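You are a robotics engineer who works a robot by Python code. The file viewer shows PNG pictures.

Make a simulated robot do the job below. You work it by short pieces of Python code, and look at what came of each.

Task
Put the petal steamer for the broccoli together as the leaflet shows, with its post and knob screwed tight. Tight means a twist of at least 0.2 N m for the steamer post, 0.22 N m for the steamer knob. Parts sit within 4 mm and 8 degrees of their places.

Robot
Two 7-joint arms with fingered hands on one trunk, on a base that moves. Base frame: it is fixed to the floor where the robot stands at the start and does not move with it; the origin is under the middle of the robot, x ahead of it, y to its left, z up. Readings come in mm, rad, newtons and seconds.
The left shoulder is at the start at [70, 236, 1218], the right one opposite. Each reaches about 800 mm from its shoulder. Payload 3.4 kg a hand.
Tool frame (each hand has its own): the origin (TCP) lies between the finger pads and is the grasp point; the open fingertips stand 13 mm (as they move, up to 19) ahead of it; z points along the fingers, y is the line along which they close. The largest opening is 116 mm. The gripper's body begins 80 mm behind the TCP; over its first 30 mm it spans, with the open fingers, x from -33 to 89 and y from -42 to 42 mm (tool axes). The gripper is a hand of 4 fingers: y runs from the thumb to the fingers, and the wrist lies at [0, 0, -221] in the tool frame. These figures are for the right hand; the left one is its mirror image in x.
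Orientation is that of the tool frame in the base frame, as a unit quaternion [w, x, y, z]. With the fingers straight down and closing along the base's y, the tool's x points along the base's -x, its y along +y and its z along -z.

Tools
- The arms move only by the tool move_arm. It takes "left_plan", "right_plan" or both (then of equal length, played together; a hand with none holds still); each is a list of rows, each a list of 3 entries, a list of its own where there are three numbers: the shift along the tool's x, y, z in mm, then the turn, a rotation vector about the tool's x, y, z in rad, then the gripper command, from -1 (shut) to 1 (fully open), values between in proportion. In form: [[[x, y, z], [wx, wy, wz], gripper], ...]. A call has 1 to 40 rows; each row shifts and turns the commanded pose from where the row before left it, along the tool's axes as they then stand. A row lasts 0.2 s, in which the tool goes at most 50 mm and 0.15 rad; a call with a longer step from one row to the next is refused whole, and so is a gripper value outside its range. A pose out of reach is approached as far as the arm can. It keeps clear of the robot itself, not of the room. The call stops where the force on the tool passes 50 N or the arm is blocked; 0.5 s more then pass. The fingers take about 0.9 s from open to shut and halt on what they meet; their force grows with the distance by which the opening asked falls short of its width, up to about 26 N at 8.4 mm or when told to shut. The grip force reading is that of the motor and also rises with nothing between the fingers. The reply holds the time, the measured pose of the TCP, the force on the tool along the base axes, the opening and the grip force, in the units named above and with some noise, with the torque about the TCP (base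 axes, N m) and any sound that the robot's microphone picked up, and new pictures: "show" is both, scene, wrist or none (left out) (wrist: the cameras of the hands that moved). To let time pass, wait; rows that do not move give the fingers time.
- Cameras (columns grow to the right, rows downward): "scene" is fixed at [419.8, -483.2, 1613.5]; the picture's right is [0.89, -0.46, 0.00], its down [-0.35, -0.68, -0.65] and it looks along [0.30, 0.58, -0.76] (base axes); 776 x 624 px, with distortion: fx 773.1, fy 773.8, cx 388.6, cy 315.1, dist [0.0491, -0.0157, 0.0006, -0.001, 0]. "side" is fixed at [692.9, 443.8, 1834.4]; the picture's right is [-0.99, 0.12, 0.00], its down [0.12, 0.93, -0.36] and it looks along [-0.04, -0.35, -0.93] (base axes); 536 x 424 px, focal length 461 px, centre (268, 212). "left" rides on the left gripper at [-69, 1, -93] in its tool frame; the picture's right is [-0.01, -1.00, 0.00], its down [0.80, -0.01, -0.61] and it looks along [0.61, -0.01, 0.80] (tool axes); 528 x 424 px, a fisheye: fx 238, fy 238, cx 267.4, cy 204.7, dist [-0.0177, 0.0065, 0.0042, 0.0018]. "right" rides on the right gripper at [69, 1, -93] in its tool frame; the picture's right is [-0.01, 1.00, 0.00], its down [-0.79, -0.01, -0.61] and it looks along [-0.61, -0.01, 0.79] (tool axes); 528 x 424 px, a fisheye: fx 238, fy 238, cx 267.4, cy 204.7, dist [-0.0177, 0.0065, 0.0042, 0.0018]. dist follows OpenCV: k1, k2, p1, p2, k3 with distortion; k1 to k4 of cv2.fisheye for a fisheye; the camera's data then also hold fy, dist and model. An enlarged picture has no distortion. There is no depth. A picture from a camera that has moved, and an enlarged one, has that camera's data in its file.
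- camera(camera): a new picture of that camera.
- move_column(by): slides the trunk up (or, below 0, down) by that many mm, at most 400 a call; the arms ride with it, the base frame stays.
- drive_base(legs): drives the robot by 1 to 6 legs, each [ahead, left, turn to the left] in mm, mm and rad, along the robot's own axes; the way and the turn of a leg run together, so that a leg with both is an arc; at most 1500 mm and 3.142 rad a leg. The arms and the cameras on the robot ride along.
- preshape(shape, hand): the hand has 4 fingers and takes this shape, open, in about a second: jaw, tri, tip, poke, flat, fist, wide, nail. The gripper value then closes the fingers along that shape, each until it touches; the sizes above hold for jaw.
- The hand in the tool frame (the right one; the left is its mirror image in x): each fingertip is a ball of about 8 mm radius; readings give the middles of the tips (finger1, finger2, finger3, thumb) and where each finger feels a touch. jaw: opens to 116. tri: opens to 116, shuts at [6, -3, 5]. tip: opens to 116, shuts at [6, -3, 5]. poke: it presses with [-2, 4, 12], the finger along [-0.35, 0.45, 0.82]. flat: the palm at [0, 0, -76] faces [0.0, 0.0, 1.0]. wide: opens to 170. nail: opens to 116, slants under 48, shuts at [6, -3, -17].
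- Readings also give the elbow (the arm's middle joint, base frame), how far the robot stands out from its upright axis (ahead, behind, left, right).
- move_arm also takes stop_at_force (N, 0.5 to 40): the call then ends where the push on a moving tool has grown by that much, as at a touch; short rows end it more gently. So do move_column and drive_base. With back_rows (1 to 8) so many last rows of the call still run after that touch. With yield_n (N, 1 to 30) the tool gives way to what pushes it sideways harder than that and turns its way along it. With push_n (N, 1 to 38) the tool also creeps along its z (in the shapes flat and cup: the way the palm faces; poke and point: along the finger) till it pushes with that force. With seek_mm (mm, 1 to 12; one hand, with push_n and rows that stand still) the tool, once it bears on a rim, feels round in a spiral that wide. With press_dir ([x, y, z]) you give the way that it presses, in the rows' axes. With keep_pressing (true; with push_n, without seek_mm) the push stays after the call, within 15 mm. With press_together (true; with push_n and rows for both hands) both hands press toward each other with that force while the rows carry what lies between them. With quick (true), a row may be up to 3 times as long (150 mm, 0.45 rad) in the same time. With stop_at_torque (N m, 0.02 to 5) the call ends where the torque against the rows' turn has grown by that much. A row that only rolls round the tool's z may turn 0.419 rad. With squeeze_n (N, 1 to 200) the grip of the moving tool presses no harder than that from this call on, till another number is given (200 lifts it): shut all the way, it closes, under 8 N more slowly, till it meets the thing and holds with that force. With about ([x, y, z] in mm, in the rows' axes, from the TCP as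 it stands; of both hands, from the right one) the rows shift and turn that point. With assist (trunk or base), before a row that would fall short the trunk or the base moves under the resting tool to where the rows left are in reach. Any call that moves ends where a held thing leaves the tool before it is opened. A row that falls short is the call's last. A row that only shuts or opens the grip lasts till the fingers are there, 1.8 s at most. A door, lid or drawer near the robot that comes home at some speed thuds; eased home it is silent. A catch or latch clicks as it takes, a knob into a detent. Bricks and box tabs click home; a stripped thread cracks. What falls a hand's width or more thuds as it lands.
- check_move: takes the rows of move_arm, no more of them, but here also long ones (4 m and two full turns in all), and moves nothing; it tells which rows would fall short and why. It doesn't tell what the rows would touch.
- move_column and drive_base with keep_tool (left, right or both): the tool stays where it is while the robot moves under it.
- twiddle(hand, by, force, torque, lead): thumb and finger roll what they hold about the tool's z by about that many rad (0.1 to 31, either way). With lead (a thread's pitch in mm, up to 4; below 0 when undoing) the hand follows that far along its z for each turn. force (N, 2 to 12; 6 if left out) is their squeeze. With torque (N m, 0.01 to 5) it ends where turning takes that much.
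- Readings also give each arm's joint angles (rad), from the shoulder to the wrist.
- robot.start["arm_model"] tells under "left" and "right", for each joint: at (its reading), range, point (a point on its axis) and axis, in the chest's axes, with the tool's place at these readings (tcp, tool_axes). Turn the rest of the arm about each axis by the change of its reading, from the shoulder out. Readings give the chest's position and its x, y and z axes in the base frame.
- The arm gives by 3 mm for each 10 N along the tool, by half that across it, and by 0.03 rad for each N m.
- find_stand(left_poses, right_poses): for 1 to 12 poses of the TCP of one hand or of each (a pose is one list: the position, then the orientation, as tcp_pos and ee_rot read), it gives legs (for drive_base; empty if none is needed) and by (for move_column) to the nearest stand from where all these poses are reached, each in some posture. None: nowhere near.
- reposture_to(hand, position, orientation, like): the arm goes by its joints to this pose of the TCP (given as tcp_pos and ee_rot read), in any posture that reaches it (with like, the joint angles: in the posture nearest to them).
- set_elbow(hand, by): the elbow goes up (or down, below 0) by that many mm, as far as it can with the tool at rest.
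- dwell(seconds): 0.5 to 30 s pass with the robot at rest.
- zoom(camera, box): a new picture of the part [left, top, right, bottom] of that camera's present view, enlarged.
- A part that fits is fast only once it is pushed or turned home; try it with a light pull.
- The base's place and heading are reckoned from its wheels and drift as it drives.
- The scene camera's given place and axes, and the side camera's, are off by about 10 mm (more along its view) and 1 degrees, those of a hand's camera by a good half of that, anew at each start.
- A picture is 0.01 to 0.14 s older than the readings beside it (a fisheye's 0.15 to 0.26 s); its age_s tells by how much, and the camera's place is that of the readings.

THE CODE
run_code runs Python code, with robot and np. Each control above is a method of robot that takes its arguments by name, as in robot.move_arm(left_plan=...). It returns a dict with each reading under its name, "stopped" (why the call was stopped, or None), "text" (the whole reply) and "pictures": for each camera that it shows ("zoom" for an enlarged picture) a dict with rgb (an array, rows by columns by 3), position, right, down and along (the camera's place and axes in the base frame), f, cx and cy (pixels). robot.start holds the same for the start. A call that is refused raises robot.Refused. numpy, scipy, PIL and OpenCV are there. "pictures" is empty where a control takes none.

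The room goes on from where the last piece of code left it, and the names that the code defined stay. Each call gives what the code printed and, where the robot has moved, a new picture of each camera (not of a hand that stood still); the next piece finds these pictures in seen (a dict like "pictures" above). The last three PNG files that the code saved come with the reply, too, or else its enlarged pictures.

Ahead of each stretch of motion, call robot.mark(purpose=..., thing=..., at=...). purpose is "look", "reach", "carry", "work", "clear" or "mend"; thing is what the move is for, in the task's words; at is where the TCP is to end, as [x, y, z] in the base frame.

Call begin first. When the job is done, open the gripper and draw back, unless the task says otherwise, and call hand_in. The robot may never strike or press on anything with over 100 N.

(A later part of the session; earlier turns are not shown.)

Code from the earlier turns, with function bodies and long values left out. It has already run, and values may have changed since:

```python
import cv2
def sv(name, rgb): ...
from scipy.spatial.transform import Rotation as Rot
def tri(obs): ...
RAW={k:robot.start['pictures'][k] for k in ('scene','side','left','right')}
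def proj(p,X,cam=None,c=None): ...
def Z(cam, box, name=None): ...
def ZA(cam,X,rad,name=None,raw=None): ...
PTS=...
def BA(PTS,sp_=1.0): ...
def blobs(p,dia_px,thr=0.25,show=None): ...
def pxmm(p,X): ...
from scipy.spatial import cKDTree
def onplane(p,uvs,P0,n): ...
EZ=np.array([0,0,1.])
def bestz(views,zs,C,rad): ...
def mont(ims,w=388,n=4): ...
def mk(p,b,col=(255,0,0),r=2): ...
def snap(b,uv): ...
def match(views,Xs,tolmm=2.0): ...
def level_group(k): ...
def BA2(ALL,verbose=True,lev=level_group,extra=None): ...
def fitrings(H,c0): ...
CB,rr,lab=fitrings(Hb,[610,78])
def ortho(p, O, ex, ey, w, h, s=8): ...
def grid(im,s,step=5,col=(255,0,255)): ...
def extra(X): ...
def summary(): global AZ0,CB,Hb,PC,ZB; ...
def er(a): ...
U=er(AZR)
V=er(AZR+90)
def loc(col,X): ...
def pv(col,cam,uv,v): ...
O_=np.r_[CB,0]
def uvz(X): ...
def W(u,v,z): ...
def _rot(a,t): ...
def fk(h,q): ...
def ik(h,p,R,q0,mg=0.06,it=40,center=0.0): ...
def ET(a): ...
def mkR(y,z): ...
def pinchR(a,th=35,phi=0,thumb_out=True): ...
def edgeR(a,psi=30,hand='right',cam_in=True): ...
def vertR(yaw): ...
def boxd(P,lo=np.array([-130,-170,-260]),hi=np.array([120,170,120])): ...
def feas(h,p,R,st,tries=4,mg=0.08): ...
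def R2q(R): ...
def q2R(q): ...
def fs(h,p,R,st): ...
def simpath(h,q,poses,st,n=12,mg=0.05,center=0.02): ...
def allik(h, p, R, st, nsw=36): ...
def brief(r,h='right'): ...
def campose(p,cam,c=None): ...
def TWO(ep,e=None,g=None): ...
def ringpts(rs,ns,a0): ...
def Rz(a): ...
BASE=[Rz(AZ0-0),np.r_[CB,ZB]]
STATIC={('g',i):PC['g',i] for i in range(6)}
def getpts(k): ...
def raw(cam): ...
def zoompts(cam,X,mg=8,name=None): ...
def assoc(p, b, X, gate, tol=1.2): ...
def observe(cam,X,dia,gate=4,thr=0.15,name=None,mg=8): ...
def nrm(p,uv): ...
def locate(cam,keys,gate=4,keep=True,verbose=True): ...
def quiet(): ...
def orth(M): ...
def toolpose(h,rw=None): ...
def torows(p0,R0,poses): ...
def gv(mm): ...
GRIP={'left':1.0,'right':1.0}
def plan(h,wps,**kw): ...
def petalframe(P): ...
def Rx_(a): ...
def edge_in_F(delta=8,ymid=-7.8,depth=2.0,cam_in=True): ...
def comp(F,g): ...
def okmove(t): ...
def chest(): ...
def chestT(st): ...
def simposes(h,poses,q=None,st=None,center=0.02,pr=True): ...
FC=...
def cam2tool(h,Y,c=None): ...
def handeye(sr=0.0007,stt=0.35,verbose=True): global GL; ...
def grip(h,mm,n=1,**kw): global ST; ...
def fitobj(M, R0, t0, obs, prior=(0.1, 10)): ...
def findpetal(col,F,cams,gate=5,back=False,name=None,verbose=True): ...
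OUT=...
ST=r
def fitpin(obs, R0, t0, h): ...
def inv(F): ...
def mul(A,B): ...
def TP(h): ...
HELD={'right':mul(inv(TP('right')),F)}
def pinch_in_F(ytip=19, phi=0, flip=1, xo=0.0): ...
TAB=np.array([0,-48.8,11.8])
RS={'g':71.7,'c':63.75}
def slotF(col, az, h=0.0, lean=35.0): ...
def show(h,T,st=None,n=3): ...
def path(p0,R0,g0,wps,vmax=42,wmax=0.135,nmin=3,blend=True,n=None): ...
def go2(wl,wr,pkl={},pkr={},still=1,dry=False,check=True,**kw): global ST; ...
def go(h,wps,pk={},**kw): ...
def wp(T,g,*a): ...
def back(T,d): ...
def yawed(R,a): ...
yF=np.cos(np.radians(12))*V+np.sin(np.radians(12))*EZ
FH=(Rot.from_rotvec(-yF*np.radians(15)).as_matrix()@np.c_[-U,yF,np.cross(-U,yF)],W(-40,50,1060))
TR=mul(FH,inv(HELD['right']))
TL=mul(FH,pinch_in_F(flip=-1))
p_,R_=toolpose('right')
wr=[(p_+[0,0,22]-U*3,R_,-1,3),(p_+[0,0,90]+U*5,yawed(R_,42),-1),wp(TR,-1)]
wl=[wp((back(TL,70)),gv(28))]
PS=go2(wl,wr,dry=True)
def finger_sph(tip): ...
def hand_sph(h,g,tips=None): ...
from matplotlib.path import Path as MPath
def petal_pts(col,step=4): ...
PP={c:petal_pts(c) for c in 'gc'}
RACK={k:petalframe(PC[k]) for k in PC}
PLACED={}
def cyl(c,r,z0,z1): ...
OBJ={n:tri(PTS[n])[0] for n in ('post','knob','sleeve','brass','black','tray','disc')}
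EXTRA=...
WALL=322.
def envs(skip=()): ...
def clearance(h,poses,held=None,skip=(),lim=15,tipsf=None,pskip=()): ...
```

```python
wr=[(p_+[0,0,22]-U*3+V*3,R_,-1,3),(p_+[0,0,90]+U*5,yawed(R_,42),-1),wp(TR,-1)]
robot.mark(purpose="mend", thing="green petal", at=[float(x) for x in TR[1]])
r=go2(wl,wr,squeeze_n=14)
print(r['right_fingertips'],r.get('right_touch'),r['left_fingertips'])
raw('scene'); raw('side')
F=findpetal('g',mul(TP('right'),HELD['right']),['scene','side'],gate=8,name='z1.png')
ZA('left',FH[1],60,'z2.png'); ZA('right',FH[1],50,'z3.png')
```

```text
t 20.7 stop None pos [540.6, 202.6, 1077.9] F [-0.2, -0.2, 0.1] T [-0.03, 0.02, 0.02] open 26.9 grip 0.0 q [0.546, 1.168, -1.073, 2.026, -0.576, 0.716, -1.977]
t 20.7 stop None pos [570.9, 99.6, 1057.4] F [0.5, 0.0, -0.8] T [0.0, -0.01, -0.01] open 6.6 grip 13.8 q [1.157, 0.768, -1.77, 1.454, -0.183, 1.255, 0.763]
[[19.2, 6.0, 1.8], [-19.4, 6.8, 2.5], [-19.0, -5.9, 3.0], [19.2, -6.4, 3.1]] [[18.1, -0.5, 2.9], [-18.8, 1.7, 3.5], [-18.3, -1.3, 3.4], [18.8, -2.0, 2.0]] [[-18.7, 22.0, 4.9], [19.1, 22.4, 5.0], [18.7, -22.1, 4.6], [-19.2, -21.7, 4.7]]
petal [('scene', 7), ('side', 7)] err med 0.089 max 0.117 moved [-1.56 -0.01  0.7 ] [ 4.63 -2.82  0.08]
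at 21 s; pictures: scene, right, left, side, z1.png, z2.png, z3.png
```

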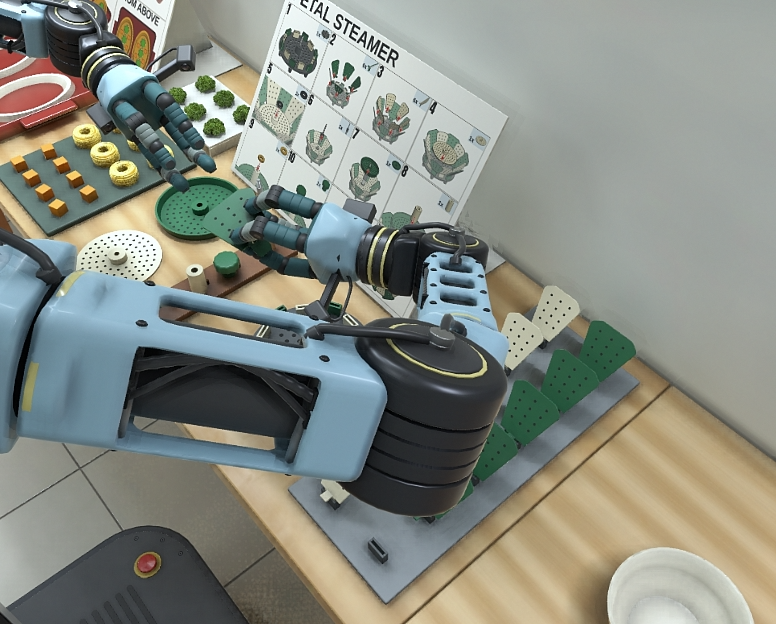

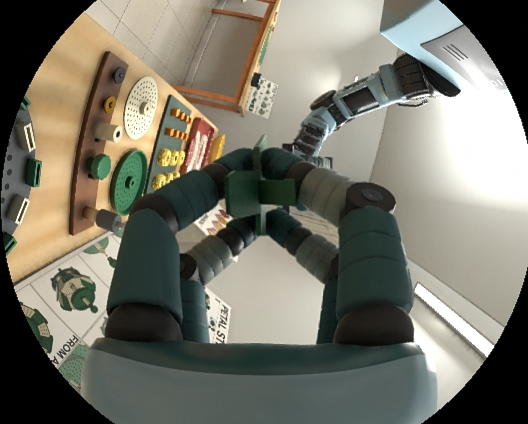

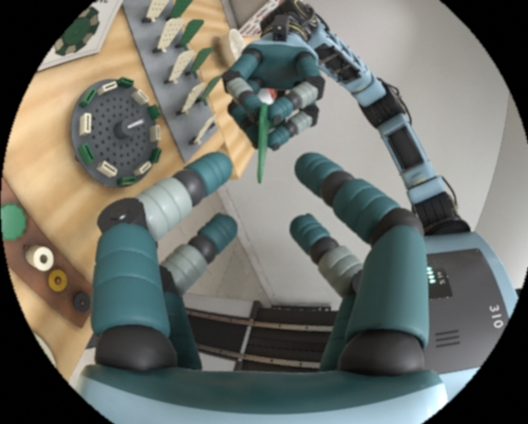

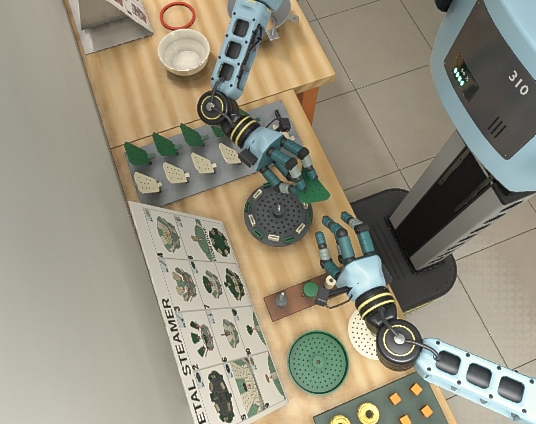

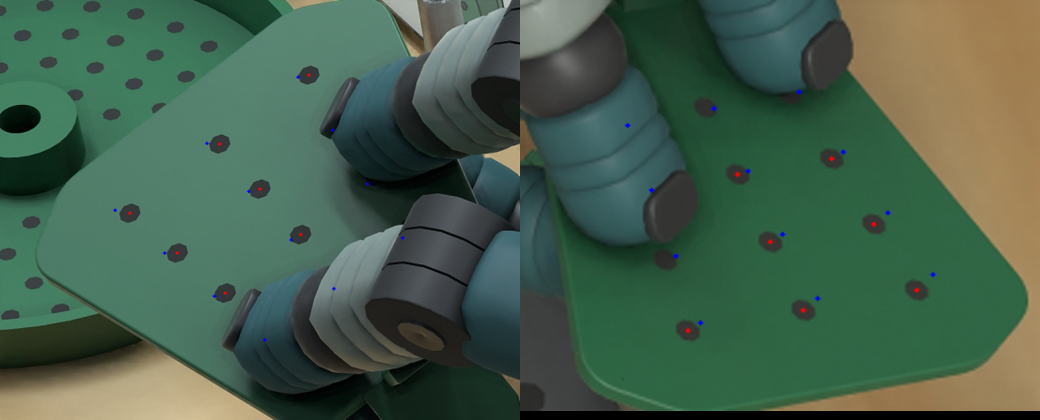

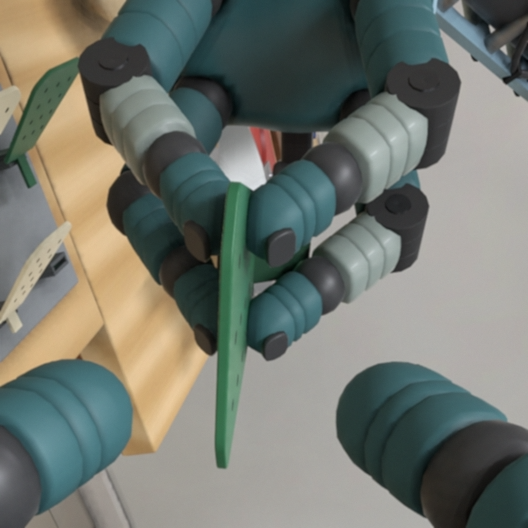

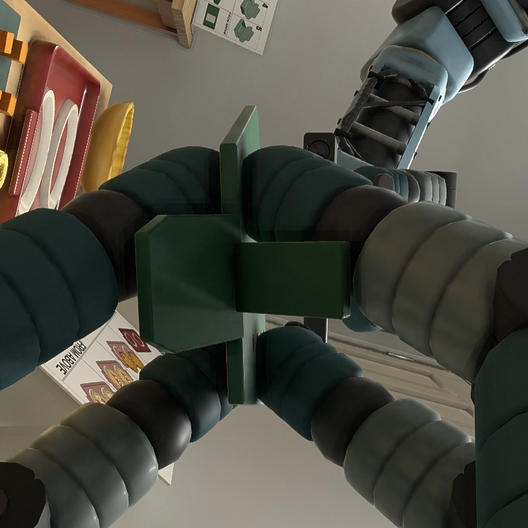

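```python
locate('left',['b',('c',0),('c',1),('c',2),('c',3),('g',2),('g',3)],6)
locate('right',['d','t'],6)
handeye()
p,R=toolpose('left'); zz=Z('left',[190,130,340,280]); zz['Rw'],zz['tw']=RAW['left']['Rw'],RAW['left']['tw']
sv('z1.png',mont([grid(ortho(zz,p+R@[x,0,5],-R[:,1],R[:,2],70,50,10),10,5) for x in (-19,19)],700,2))
```

```text
locate left {'b': 48, ('c', 0): 5, ('c', 1): 12, ('c', 2): 12, ('c', 3): 12, ('g', 2): 12, ('g', 3): 12} med 0.033 max 0.15 rot [ 1.5  0.6 -2.5] shift [ 3.07 -1.47 -3.2 ] at pts [-3.27  1.23  3.43]
locate right {'d': 79, 't': 70} med 0.025 max 0.21 rot [-0.9  1.5  0.8] shift [ 0.58 -0.53  0.87] at pts [-0.51  0.13 -1.62]
left [ 0.3 -6.7 -4.7  3.3 -3.   2.8] sd [0.7 0.8 1.  0.5 0.6 0.6]
right [-4.7 -0.3  9.9  2.5 -0.6 -2.9] sd [0.6 1.1 0.6 0.3 0.6 0.3]
GL [ 0.7  0.1 -1.2] {0: [-1.1, 2.0, 3.4], 1: [-1.3, 3.4, 9.7]}
   left 1 [ 0.61 -0.2   1.15 -0.69 -0.92  0.21]
   right 1 [ 2.7  -2.4   0.52 -0.24  0.15  0.49]
   left 1 [ 0.88  0.05 -1.02  1.9  -0.24 -1.72]
   right 1 [0.38 0.97 0.61 0.44 0.27 0.21]
at 21 s; pictures: z1.png
```

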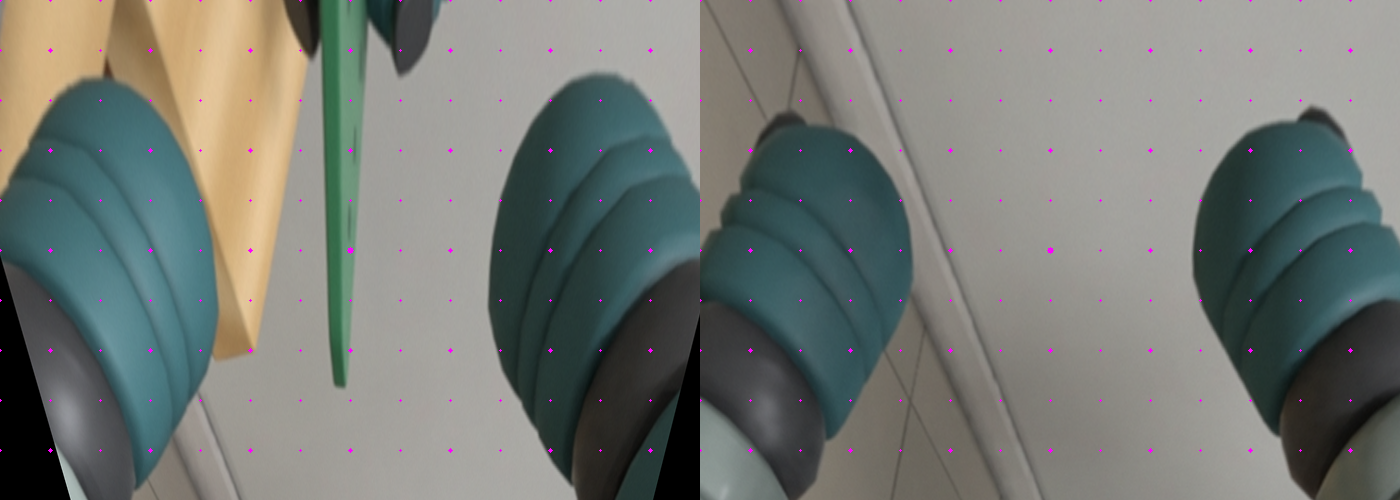

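```python
Rw_,tw_=campose(RAW['left'],'left')
FC+=[('left',Rw_.T@(p+R@[-19,-0.3,2]-tw_),1,0.,0.3),('left',Rw_.T@(p+R@[19,-0.3,3]-tw_),1,0.,0.3)]
handeye(sr=0.001,stt=0.7)
HELD['right']=mul(inv(TP('right')),F); print(HELD['right'],'right tips in F',((np.array(ST['right_fingertips'])@TP('right')[0].T+TP('right')[1])-F[1])@F[0])
TL=mul(F,pinch_in_F(ytip=18.5,flip=-1,xo=1))
print('err',TP('left')[0].T@(TL[1]-TP('left')[1]))
robot.mark(purpose="mend", thing="green petal", at=[float(x) for x in TL[1]])
r=go('left',[wp(back(TL,25),gv(20)),wp(TL,gv(20),2)],pk=dict(vmax=20))
if r:
    locate('left',['b',('c',1),('c',2),('g',2),('g',3)],4); raw('scene'); raw('side')
    F=findpetal('g',F,['scene','side'],gate=4,name='z1.png'); print('left tool in F',mul(inv(F),TP('left')))
    ZA('left',F[1],50,'z2.png'); ZA('side',F[1],60,'z3.png')
```

```text
left [ 0.6 -6.3 -4.2  3.  -3.   2.8] sd [0.8 1.  1.2 0.2 0.8 0.8]
right [-4.8 -0.8  9.6  2.3 -0.5 -3. ] sd [0.8 1.3 0.8 0.3 0.7 0.5]
GL [ 0.7  0.6 -0.8] {0: [-1.3, 2.2, 3.5], 1: [-1.4, 3.6, 9.8]}
   left 1 [ 0.54 -0.23  1.07 -0.75 -1.19  0.15]
   right 1 [ 2.55 -2.1   0.24 -0.2   0.24  0.53]
   left 1 [ 0.66 -0.13 -0.94  1.77 -0.36 -1.51]
   right 1 [0.63 0.91 0.52 0.33 0.22 0.46]
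(array([[ 0.862, -0.505, -0.033],
       [-0.008,  0.051, -0.999],
       [ 0.506,  0.862,  0.04 ]]), array([-3.032,  1.346, 16.48 ])) right tips in F [[ 11.704 -23.642  -5.959]
 [-21.237  -3.498  -5.464]
 [-20.534  -3.915   7.226]
 [ 12.464 -23.152   6.476]]
err [ 1.177  3.534 72.186]
t 22.5 stop None pos [555.3, 134.8, 1059.8] F [0.1, 0.9, -1.4] T [0.0, -0.02, -0.02] open 20.1 grip 0.0 q [0.538, 0.915, -1.129, 1.922, -0.658, 0.653, -2.023]
locate left {'b': 47, ('c', 1): 12, ('c', 2): 12, ('g', 2): 12, ('g', 3): 12} med 0.031 max 0.62 rot [-0.6  1.3  0.3] shift [ 0.41  2.27 -0.19] at pts [-0.08 -1.96 -0.06]
petal [('scene', 6), ('side', 4)] err med 0.131 max 1.108 moved [-0.39 -0.71  0.3 ] [-0.75  0.25 -0.15]
left tool in F (array([[ 1.   , -0.   ,  0.006],
       [ 0.006, -0.015, -1.   ],
       [ 0.   ,  1.   , -0.015]]), array([ 2.801, 23.42 ,  0.325]))
at 23 s; pictures: scene, left, side, z1.png, z2.png, z3.png
```

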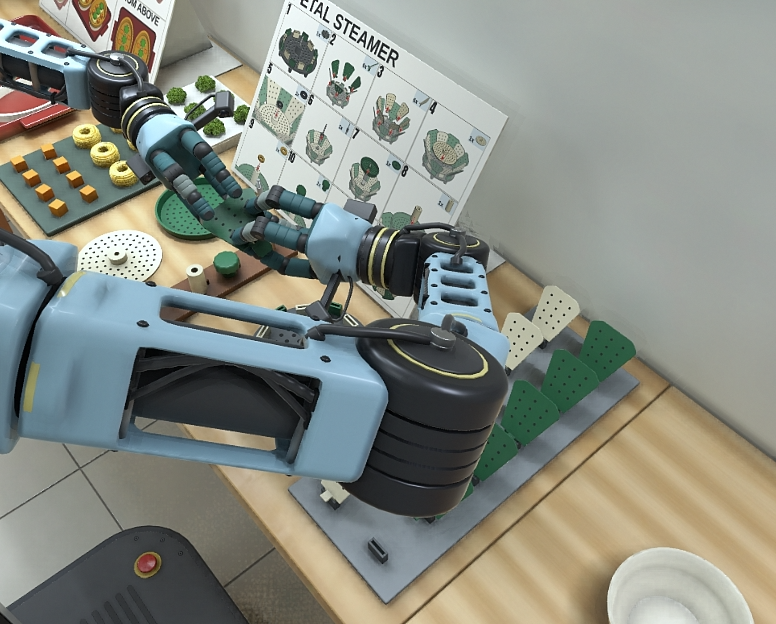

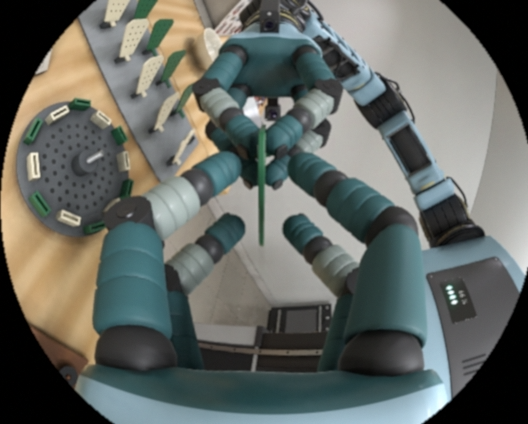

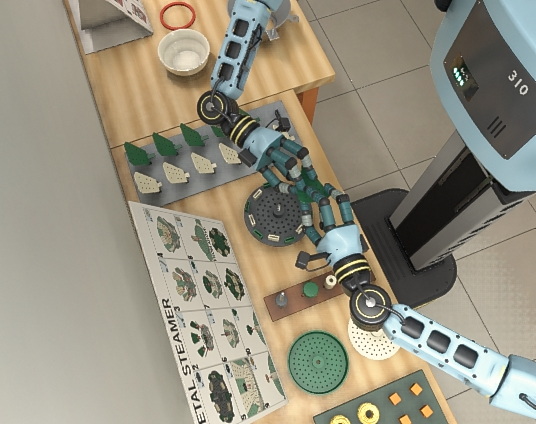

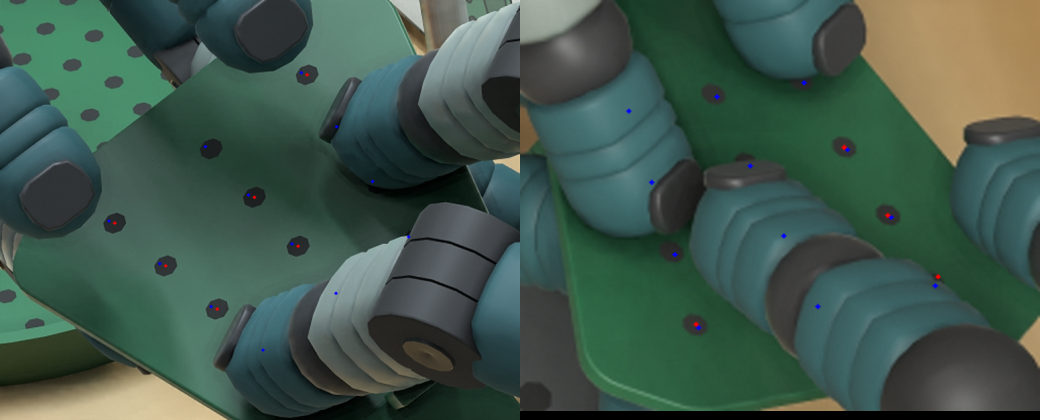

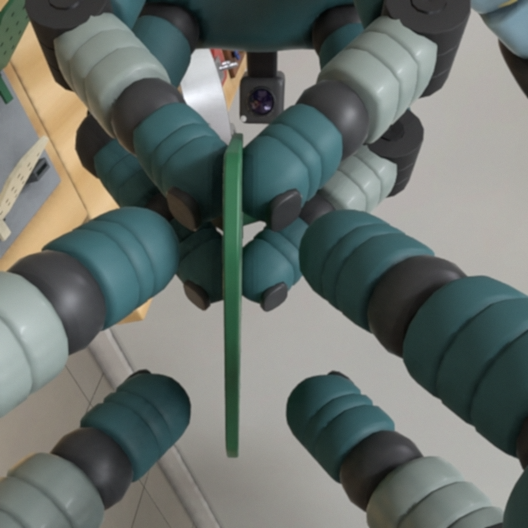

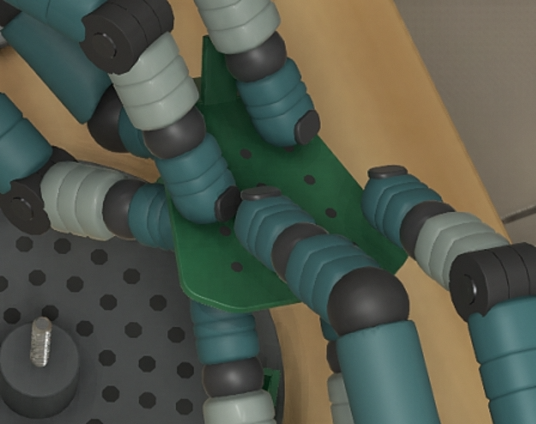

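```python
def grip(h,mm,n=2,**kw):
    global ST
    r=robot.move_arm(**{h+'_plan':[[[0,0,0],[0,0,0],gv(mm)]]*n},**kw); GRIP[h]=gv(mm); ST=r; brief(r,h); print(r[h+'_fingertips'],r.get(h+'_touch')); raw(h); return r
r=grip('left',0,squeeze_n=14)
if r['left_grasp_force']>8 and r.get('left_touch') and len(r['left_touch'])>=3:
    r=grip('right',54)
    raw('scene'); raw('side'); raw('left')
    F=findpetal('g',F,['scene','side'],gate=4,name='z1.png'); locate('left',['b',('c',1),('c',2),('g',2),('g',3)],4,keep=False)
    HELD['left']=mul(inv(TP('left')),F); print(HELD['left'])
```

```text
t 24.1 stop None pos [555.2, 134.3, 1059.6] F [0.3, -0.6, -0.4] T [-0.01, 0.05, -0.01] open 0.0 grip 14.1 q [0.538, 0.913, -1.131, 1.922, -0.66, 0.653, -2.021]
[[-18.3, 7.3, 4.0], [19.0, 8.2, 3.6], [18.9, -4.7, 4.5], [-18.5, -5.6, 2.6]] [[-19.1, 2.9, 4.5], [18.1, 1.2, 4.1], [18.9, 0.1, 4.8], [-18.5, -1.2, 2.9]]
t 25.5 stop None pos [571.0, 99.3, 1057.3] F [-0.7, -0.3, -0.1] T [0.01, 0.03, 0.02] open 53.7 grip 0.1 q [1.159, 0.768, -1.77, 1.454, -0.183, 1.255, 0.763]
[[19.5, 35.1, 4.2], [-19.0, 35.1, 4.0], [-18.8, -35.7, 4.1], [18.4, -34.8, 3.4]] None
petal [('side', 5)] err med 0.024 max 0.037 moved [-1.27  2.87 -3.08] [ 1.32 -1.21 -0.8 ]
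locate left {'b': 47, ('c', 1): 12, ('c', 2): 12, ('g', 2): 12, ('g', 3): 12} med 0.038 max 0.66 rot [ 0.3  0.8 -0.9] shift [ 1.02  0.02 -0.48] at pts [-0.88  0.05  0.45]
(array([[ 1.   ,  0.019, -0.021],
       [ 0.021,  0.01 ,  1.   ],
       [ 0.02 , -1.   ,  0.009]]), array([-4.83 , -2.639, 18.211]))
at 26 s; pictures: scene, right, left, side, z1.png
```

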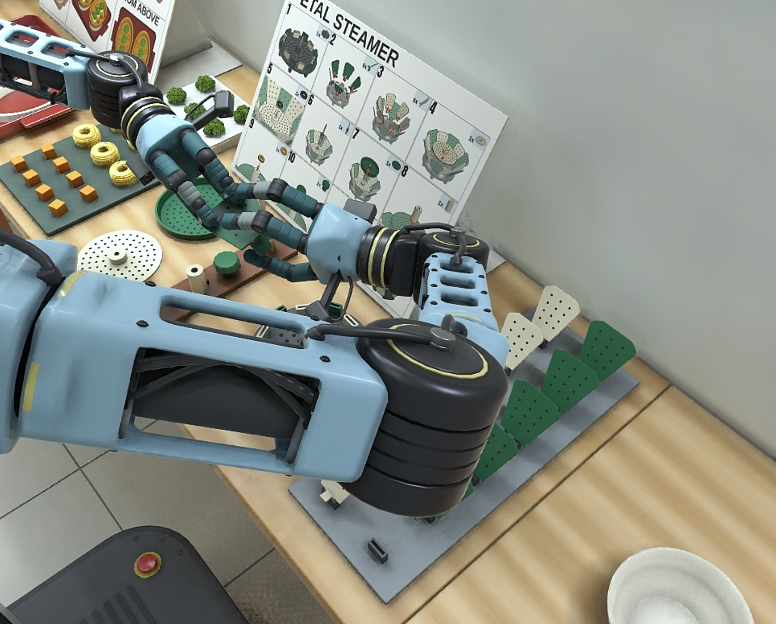

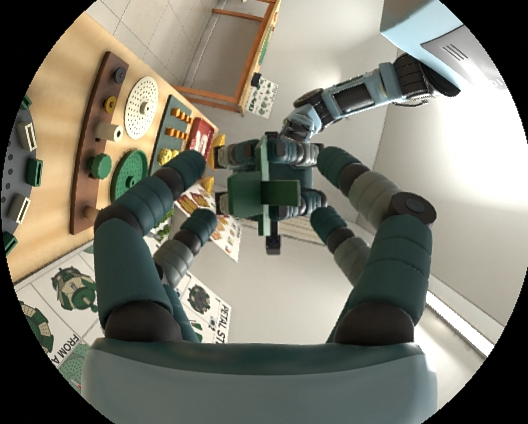

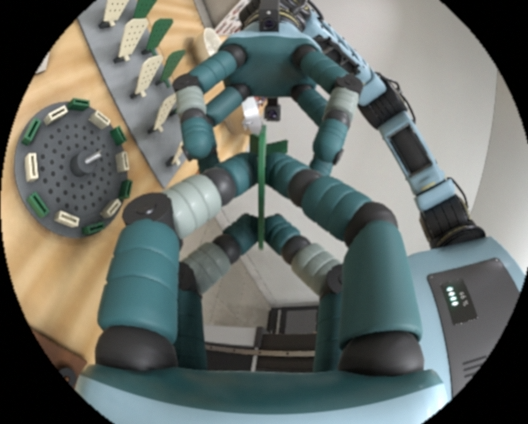

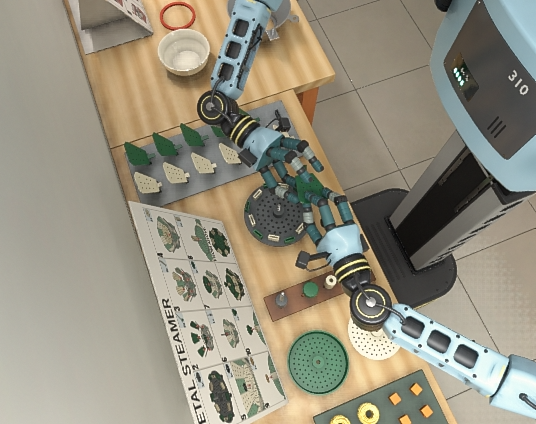

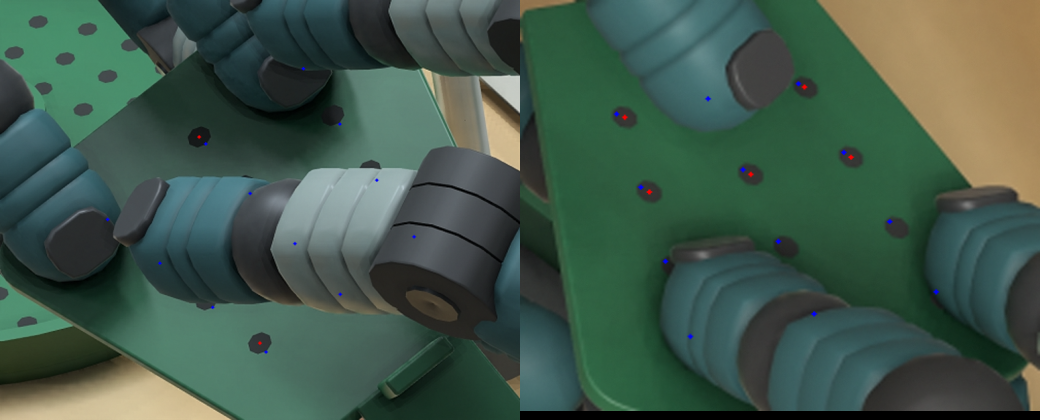

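```python
HELD={'left':inv((np.array([[1.,0,0],[0,0,-1],[0,1,0]]),np.array([2.8,23.4,1.0])))}
print('148'); TI=mul(slotF('g',148,22),inv(HELD['left'])); show('left',TI)
print('88'); show('left',mul(slotF('g',88,22),inv(HELD['left'])))
def tilt_grasp(F,m,ytip=17,phi=0,flip=1):
    # pinch with the hand m degrees more upright than the plate, about the tips' middle
    R,t=pinch_in_F(ytip,phi,flip); c=np.array([0,ytip,1.4]); D=Rx_(-m); return mul(F,(D@R,c+D@(t-c)))
for k,m,az in ((('g',1),0,-152),(('g',2),10,-92)):
  for fl in (1,-1):
    T=tilt_grasp(RACK[k],m,flip=fl); print(k,fl,'tool z',T[0][:,2]@U,T[0][2,2]); show('right',T); print('  place'); show('right',mul(slotF('g',az,22),pinch_in_F(flip=fl)))
```

```text
148
    left 0.33 [ 1.14  0.4  -2.04  2.19  0.23 -1.29 -1.56] [-104.  397. 1199.] 87
    left 0.1 [ 1.62  0.04 -2.4   2.19 -2.76  1.12  2.13] [ -62.  303. 1314.] 87
88
    left 0.74 [ 1.17  0.73 -1.76  1.77 -1.56  0.69 -0.71] [-133.  475. 1230.] 244
    left 0.7 [ 0.36  0.49 -0.73  1.77  1.07 -1.3   2.25] [-228.  426. 1094.] 187
('g', 1) 1 tool z -0.599929119033769 -0.8000529442713666
    right 0.44 [ 1.27  0.61 -2.    0.9  -1.21  1.57  0.24] [-113. -293. 1237.] 264
    right 0.22 [ 1.4  -0.18  2.34  0.9  -2.36 -1.41  2.67] [ -73. -130. 1255.] 215
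    right 0.13 [ 0.88 -0.27  1.14  0.9  -1.27 -1.86  2.56] [-122. -111. 1156.] 163
    right 0.13 [ 1.04  0.64 -1.51  0.91  1.56 -1.74 -2.87] [-134. -300. 1203.] 256
  place
    right none
('g', 1) -1 tool z -0.599929119033769 -0.8000529442713666
    right 0.44 [ 1.27  0.61 -2.    0.9   1.93 -1.57  0.24] [-113. -293. 1237.] 264
    right 0.11 [ 0.84 -0.25  1.06  0.91 -1.19 -1.9  -0.57] [-126. -114. 1150.] 160
    right 0.1 [ 1.26  0.61 -1.98  0.91 -1.23  1.58 -2.9 ] [-114. -294. 1236.] 264
  place
    right none
('g', 2) 1 tool z -0.45093038345743963 -0.8925589824898786
    right 0.51 [ 1.27  0.47 -1.99  0.65 -1.21  1.49  0.13] [ -98. -260. 1234.] 251
    right 0.25 [ 0.98 -0.15  1.1   0.65 -1.14 -1.74  2.7 ] [-103. -144. 1179.] 189
    right 0.25 [ 1.36 -0.1   2.29  0.65 -2.29 -1.4   2.75] [ -74. -153. 1245.] 219
  place
    right 0.68 [ 1.24  1.14 -1.86  1.83 -1.23  0.69  1.96] [-210. -396. 1267.] 282
    right 0.68 [ 0.2   0.91 -0.54  1.83  1.42 -1.2  -1.12] [-280. -365. 1148.] 249
('g', 2) -1 tool z -0.45093038345743963 -0.8925589824898786
    right 0.51 [ 1.26  0.48 -1.96  0.65  1.9  -1.5   0.13] [ -99. -261. 1233.] 251
    right 0.2 [ 0.89  0.41 -0.79  0.65  0.88 -1.8   0.08] [-124. -249. 1174.] 225
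    right 0.19 [ 0.9  -0.08  0.79  0.65 -0.82 -1.82 -0.38] [-111. -156. 1164.] 185
  place
    right 0.68 [ 0.36  1.03 -0.78  1.83 -1.61  1.06 -1.11] [-264. -383. 1179.] 261
    right 0.68 [ 0.2   0.91 -0.55  1.83  1.42 -1.19  2.02] [-279. -366. 1149.] 250
at 26 s; pictures: none, as the robot has not moved
```

```python
TLc=TP('left'); TRc=TP('right')
TI=mul(slotF('g',148,21),inv(HELD['left']))
TG1=tilt_grasp(RACK['g',1],0,flip=1)
wl=[wp(back(TLc,45),-1,2),(TI[1]+[0,0,35],TI[0],-1),wp(TI,-1,2)]
wr=[wp(back(TRc,45),gv(54),2),wp(back(TG1,75),gv(24)),wp(back(TG1,45),gv(20))]
PS=go2(wl,wr,dry=True); clearance('left',PS['left'],('g',HELD['left'])); clearance('right',PS['right']); quiet()
```

```text
left
1 [ 0.53  0.94 -1.11  1.91 -0.64  0.69 -2.04] 0.0 wrist d 381 elbow [-233.  518. 1169.]
2 [ 0.51  0.98 -1.08  1.92 -0.61  0.72 -2.06] 0.0 wrist d 380 elbow [-239.  526. 1175.]
3 [ 0.49  1.02 -1.06  1.93 -0.58  0.74 -2.07] 0.0 wrist d 378 elbow [-246.  533. 1181.]
4 [ 0.48  1.07 -1.1   2.02 -0.62  0.58 -1.98] 0.0 wrist d 356 elbow [-254.  542. 1190.]
5 [ 0.51  1.11 -1.18  2.11 -0.71  0.4  -1.83] 0.0 wrist d 335 elbow [-256.  547. 1199.]
6 [ 0.65  1.14 -1.38  2.19 -0.87  0.2  -1.6 ] 0.0 wrist d 316 elbow [-247.  550. 1212.]
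7 [ 1.18  1.1  -1.98  2.26 -0.96 -0.11 -1.33] 0.0 wrist d 299 elbow [-204.  545. 1254.]
8 [ 1.47  0.95 -2.31  2.32 -0.71 -0.37 -1.39] 0.0 wrist d 284 elbow [-164.  524. 1284.]
9 [ 1.53  0.84 -2.38  2.36 -0.49 -0.56 -1.45] 0.0 wrist d 274 elbow [-139.  503. 1292.]
10 [ 1.54  0.73 -2.37  2.39 -0.3  -0.73 -1.47] 0.0 wrist d 268 elbow [-120.  480. 1293.]
11 [ 1.52  0.62 -2.33  2.39 -0.13 -0.89 -1.47] 0.0 wrist d 266 elbow [-104.  456. 1288.]
12 [ 1.48  0.53 -2.27  2.38  0.04 -1.03 -1.46] 0.0 wrist d 270 elbow [ -92.  432. 1280.]
13 [ 1.44  0.44 -2.21  2.34  0.19 -1.15 -1.44] 0.0 wrist d 278 elbow [ -83.  407. 1270.]
14 [ 1.4   0.35 -2.15  2.29  0.33 -1.25 -1.41] 0.0 wrist d 292 elbow [ -78.  384. 1259.]
15 [ 1.36  0.32 -2.15  2.24  0.34 -1.27 -1.4 ] 0.0 wrist d 304 elbow [ -79.  376. 1248.]
16 [ 1.32  0.31 -2.17  2.2   0.3  -1.25 -1.4 ] 0.0 wrist d 314 elbow [ -81.  374. 1239.]
17 [ 1.3   0.31 -2.17  2.18  0.28 -1.24 -1.4 ] 0.0 wrist d 318 elbow [ -83.  374. 1234.]
right
1 [ 1.16  0.76 -1.77  1.41 -0.18  1.29  0.76] 0.0 wrist d 476 elbow [-142. -328. 1228.]
2 [ 1.16  0.77 -1.76  1.38 -0.18  1.33  0.76] 0.0 wrist d 482 elbow [-143. -330. 1229.]
3 [ 1.16  0.78 -1.76  1.34 -0.18  1.38  0.76] 0.0 wrist d 489 elbow [-144. -331. 1230.]
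4 [ 1.19  0.76 -1.77  1.26 -0.23  1.46  0.75] 0.0 wrist d 500 elbow [-139. -328. 1234.]
5 [ 1.22  0.73 -1.79  1.17 -0.31  1.55  0.73] 0.0 wrist d 512 elbow [-131. -320. 1238.]
6 [ 1.25  0.69 -1.81  1.08 -0.38  1.63  0.7 ] 0.0 wrist d 524 elbow [-124. -312. 1242.]
7 [ 1.28  0.65 -1.83  1.   -0.46  1.7   0.65] 0.0 wrist d 534 elbow [-117. -304. 1245.]
8 [ 1.3   0.62 -1.85  0.92 -0.54  1.76  0.59] 0.0 wrist d 543 elbow [-111. -295. 1248.]
9 [ 1.32  0.58 -1.88  0.84 -0.62  1.8   0.52] 0.0 wrist d 550 elbow [-105. -286. 1250.]
10 [ 1.33  0.55 -1.91  0.78 -0.7   1.83  0.44] 0.0 wrist d 556 elbow [-100. -278. 1252.]
11 [ 1.34  0.52 -1.94  0.73 -0.78  1.84  0.37] 0.0 wrist d 560 elbow [ -97. -272. 1253.]
12 [ 1.36  0.5  -1.98  0.7  -0.86  1.83  0.3 ] 0.0 wrist d 562 elbow [ -94. -267. 1255.]
13 [ 1.37  0.49 -2.01  0.69 -0.94  1.8   0.24] 0.0 wrist d 563 elbow [ -93. -265. 1257.]
14 [ 1.38  0.49 -2.04  0.69 -1.02  1.76  0.19] 0.0 wrist d 562 elbow [ -92. -265. 1259.]
15 [ 1.4   0.51 -2.08  0.75 -1.09  1.7   0.17] 0.0 wrist d 558 elbow [ -93. -270. 1262.]
16 [ 1.38  0.53 -2.08  0.78 -1.11  1.66  0.18] 0.0 wrist d 555 elbow [ -97. -276. 1258.]
17 [ 1.36  0.55 -2.08  0.82 -1.12  1.64  0.19] 0.0 wrist d 552 elbow [-100. -280. 1255.]
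17 every row is in reach
left fingertips at the last pose, as now bent (base frame): [[515.0, 124.0, 920.0], [502.0, 88.0, 920.0], [512.0, 85.0, 927.0], [525.0, 121.0, 929.0]]
right fingertips at the last pose, as now bent (base frame): [[671.0, -185.0, 942.0], [662.0, -148.0, 942.0], [717.0, -135.0, 900.0], [726.0, -172.0, 900.0]]
left clearances {('petal', 'slots'): (3.6, 17)}
right clearances {('hand', ('rack', 'g', 2)): (12.7, 17)}
at 26 s; pictures: scene, side
```

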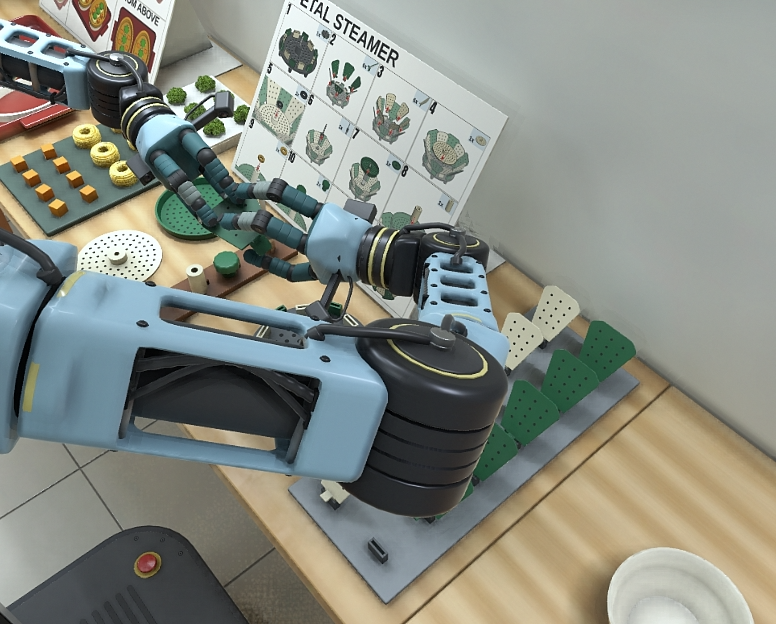

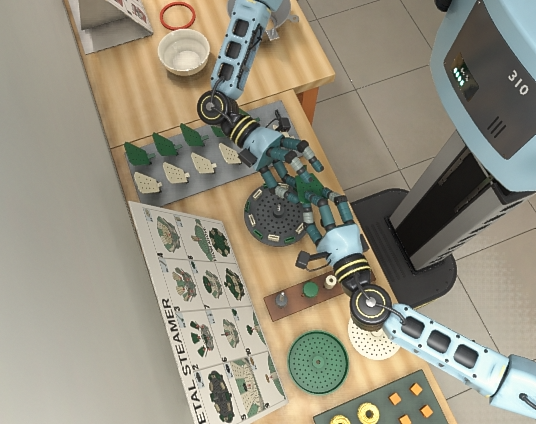

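```python
TG1=tilt_grasp(RACK['g',1],15,flip=1)
wr=[wp(back(TRc,45),gv(54),2),wp(back(TG1,75),gv(26)),wp(back(TG1,45),gv(22))]
robot.mark(purpose="carry", thing="green petal", at=[float(x) for x in TI[1]])
r=go2(wl,wr)
raw('scene'); raw('side')
locate('left',['b'],5); locate('right',['b',('g',2),('c',2),('c',1)],5)
F=findpetal('g',mul(TP('left'),HELD['left']),['scene','side','right'],gate=5,name='z1.png')
S=slotF('g',148,0); tab=S[1]+S[0]@TAB
ZA('left',tab+[0,0,20],35,'z2.png'); ZA('right',tab+[0,0,30],45,'z3.png')
```

```text
t 30.6 stop None pos [513.1, 104.0, 926.7] F [-0.4, 0.5, -0.1] T [0.04, 0.01, 0.02] open 1.1 grip 14.3 q [1.211, 0.365, -2.1, 2.194, 0.241, -1.279, -1.482]
t 30.6 stop None pos [686.5, -163.5, 929.4] F [0.5, -0.3, 0.2] T [-0.02, 0.0, -0.03] open 21.8 grip 0.1 q [1.543, 0.86, -2.121, 1.398, -1.293, 1.344, 0.443]
locate left {'b': 40} med 0.025 max 0.50 rot [-0.9 -0.7 -0.5] shift [ 0.87 -0.77 -0.35] at pts [-0.65  0.9   0.44]
locate right {'b': 38, ('g', 2): 6, ('c', 2): 0, ('c', 1): 0} med 0.023 max 0.79 rot [-1.7  1.4  2.5] shift [-0.23  1.94 -0.51] at pts [ 0.27 -2.22  0.07]
petal [('side', 5), ('right', 7)] err med 0.051 max 0.136 moved [-1.4   3.42 -0.12] [ 1.21 -0.71 -0.87]
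at 31 s; pictures: scene, right, left, side, z1.png, z2.png, z3.png
```

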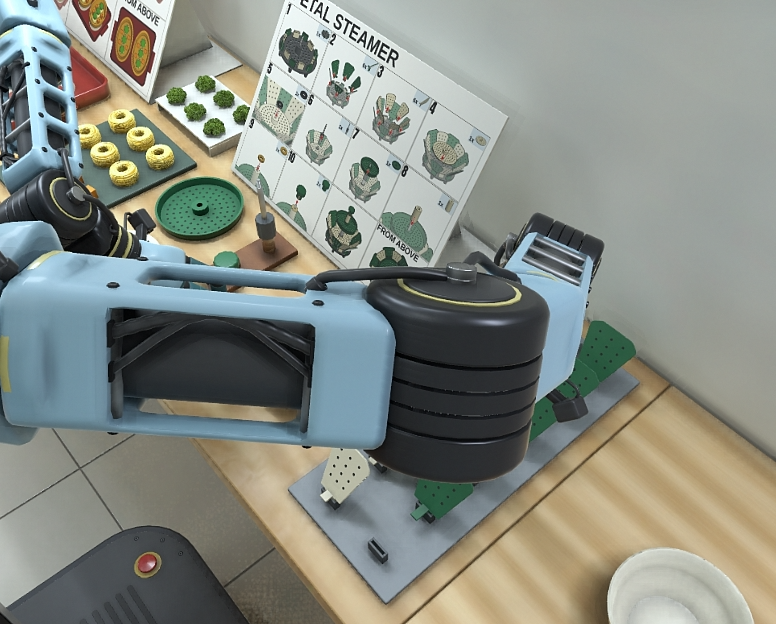

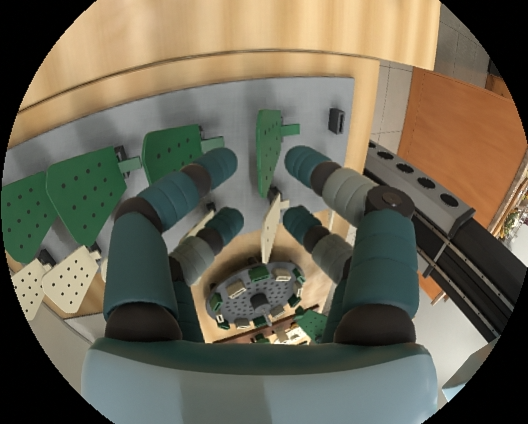

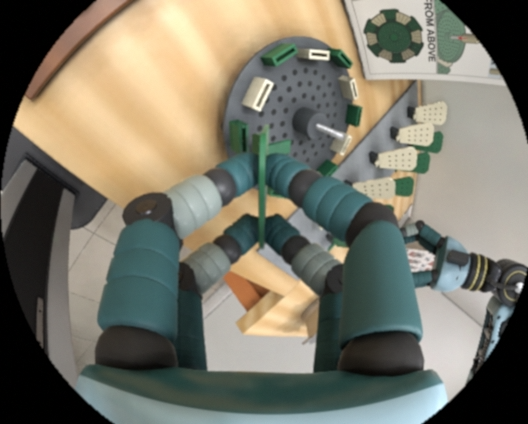

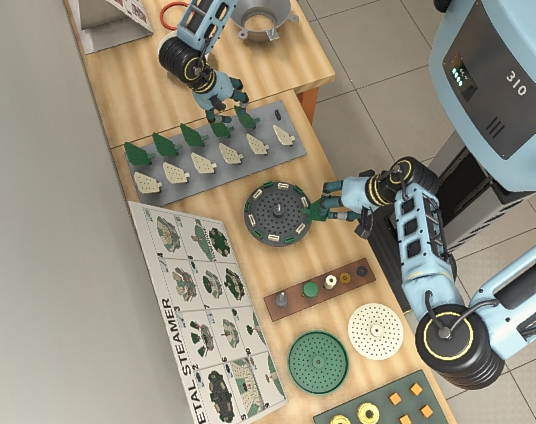

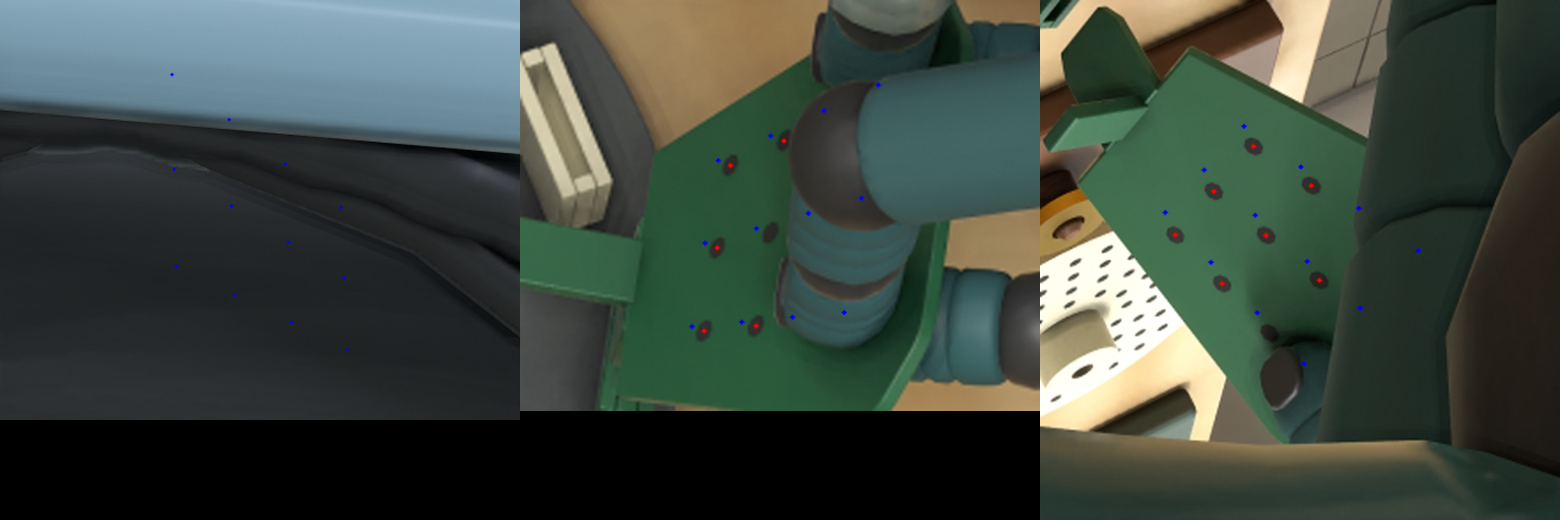

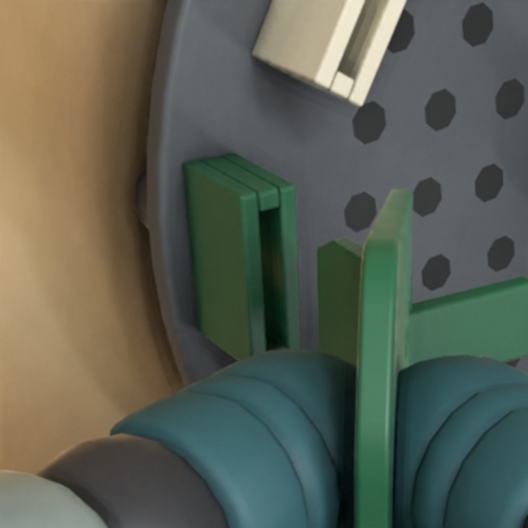

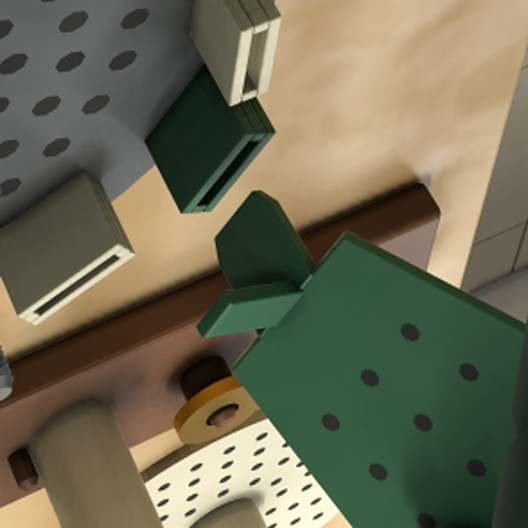

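```python
TA=np.array([0,np.cos(np.radians(35)),-np.sin(np.radians(35))]); TN=np.array([0,np.sin(np.radians(35)),np.cos(np.radians(35))]); TX=np.array([1.,0,0])
def wire(p,segs,col,im=None):
    im=p['rgb'].copy() if im is None else im
    for a,b in segs:
        u=proj(p,np.array([a,b]))
        if np.abs(u).max()<1e4: cv2.line(im,tuple(int(x*16) for x in u[0]),tuple(int(x*16) for x in u[1]),col,1,cv2.LINE_AA,4)
    return im
def loop(P): return [(P[i],P[(i+1)%len(P)]) for i in range(len(P))]
TABO=[(-9,18),(-9,4),(-6,0),(6,0),(9,4),(9,18)]; TTH=1.2
def tabsegs(F,col='g',plate=True):
    S=[]
    for n in (-TTH,TTH): S+=loop([F[1]+F[0]@(TAB+TX*x+TA*s+TN*n) for x,s in TABO])
    if plate:
        for z in (0.2,2.6): S+=loop([F[1]+F[0]@np.array([x,y,z]) for x,y in OUT[col]])
    return S
def slotsegs(col,az):
    S=slotF(col,az,0); c=S[1]+S[0]@TAB+EZ*16; t=S[0][:,0]; e=S[0]@TN
    return loop([c+t*a+e*b for a,b in ((-9.4,-1.6),(9.4,-1.6),(9.4,1.6),(-9.4,1.6))])
def overlay(F,col,az,cams,rad=22,name='z2.png',w=700,plate=True):
    ims=[]
    for cam in cams:
        p=zoompts(cam,np.array([F[1]+F[0]@(TAB+TA*4)])+np.array([[0,0,0.],[0,0,1]]),rad)
        if p is None: continue
        p['rgb']=(255*(p['rgb']/255.)**0.7).astype(np.uint8)
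        im=wire(p,tabsegs(F,col,plate),(255,0,0)); ims.append(wire(p,slotsegs(col,az),(255,255,0),im))
    sv(name,mont(ims,w,len(ims)))
def offs(F,col,az):
    S=slotF(col,az,0); d=F[1]+F[0]@TAB-(S[1]+S[0]@TAB); t=S[0][:,0]; e=S[0]@TN; rv=np.degrees(Rot.from_matrix(F[0]@S[0].T).as_rotvec())
    print('tab end: radial %.2f tang %.2f height %.2f | lean %.2f roll %.2f yaw %.2f'%(d@e,d@t,d[2],rv@t,rv@e,rv[2])); return d
offs(F,'g',148); overlay(F,'g',148,['left','right'],w=780)
```

```text
tab end: radial -1.75 tang -0.55 height 23.65 | lean 1.51 roll -0.87 yaw -0.08
at 31 s; pictures: z2.png
```

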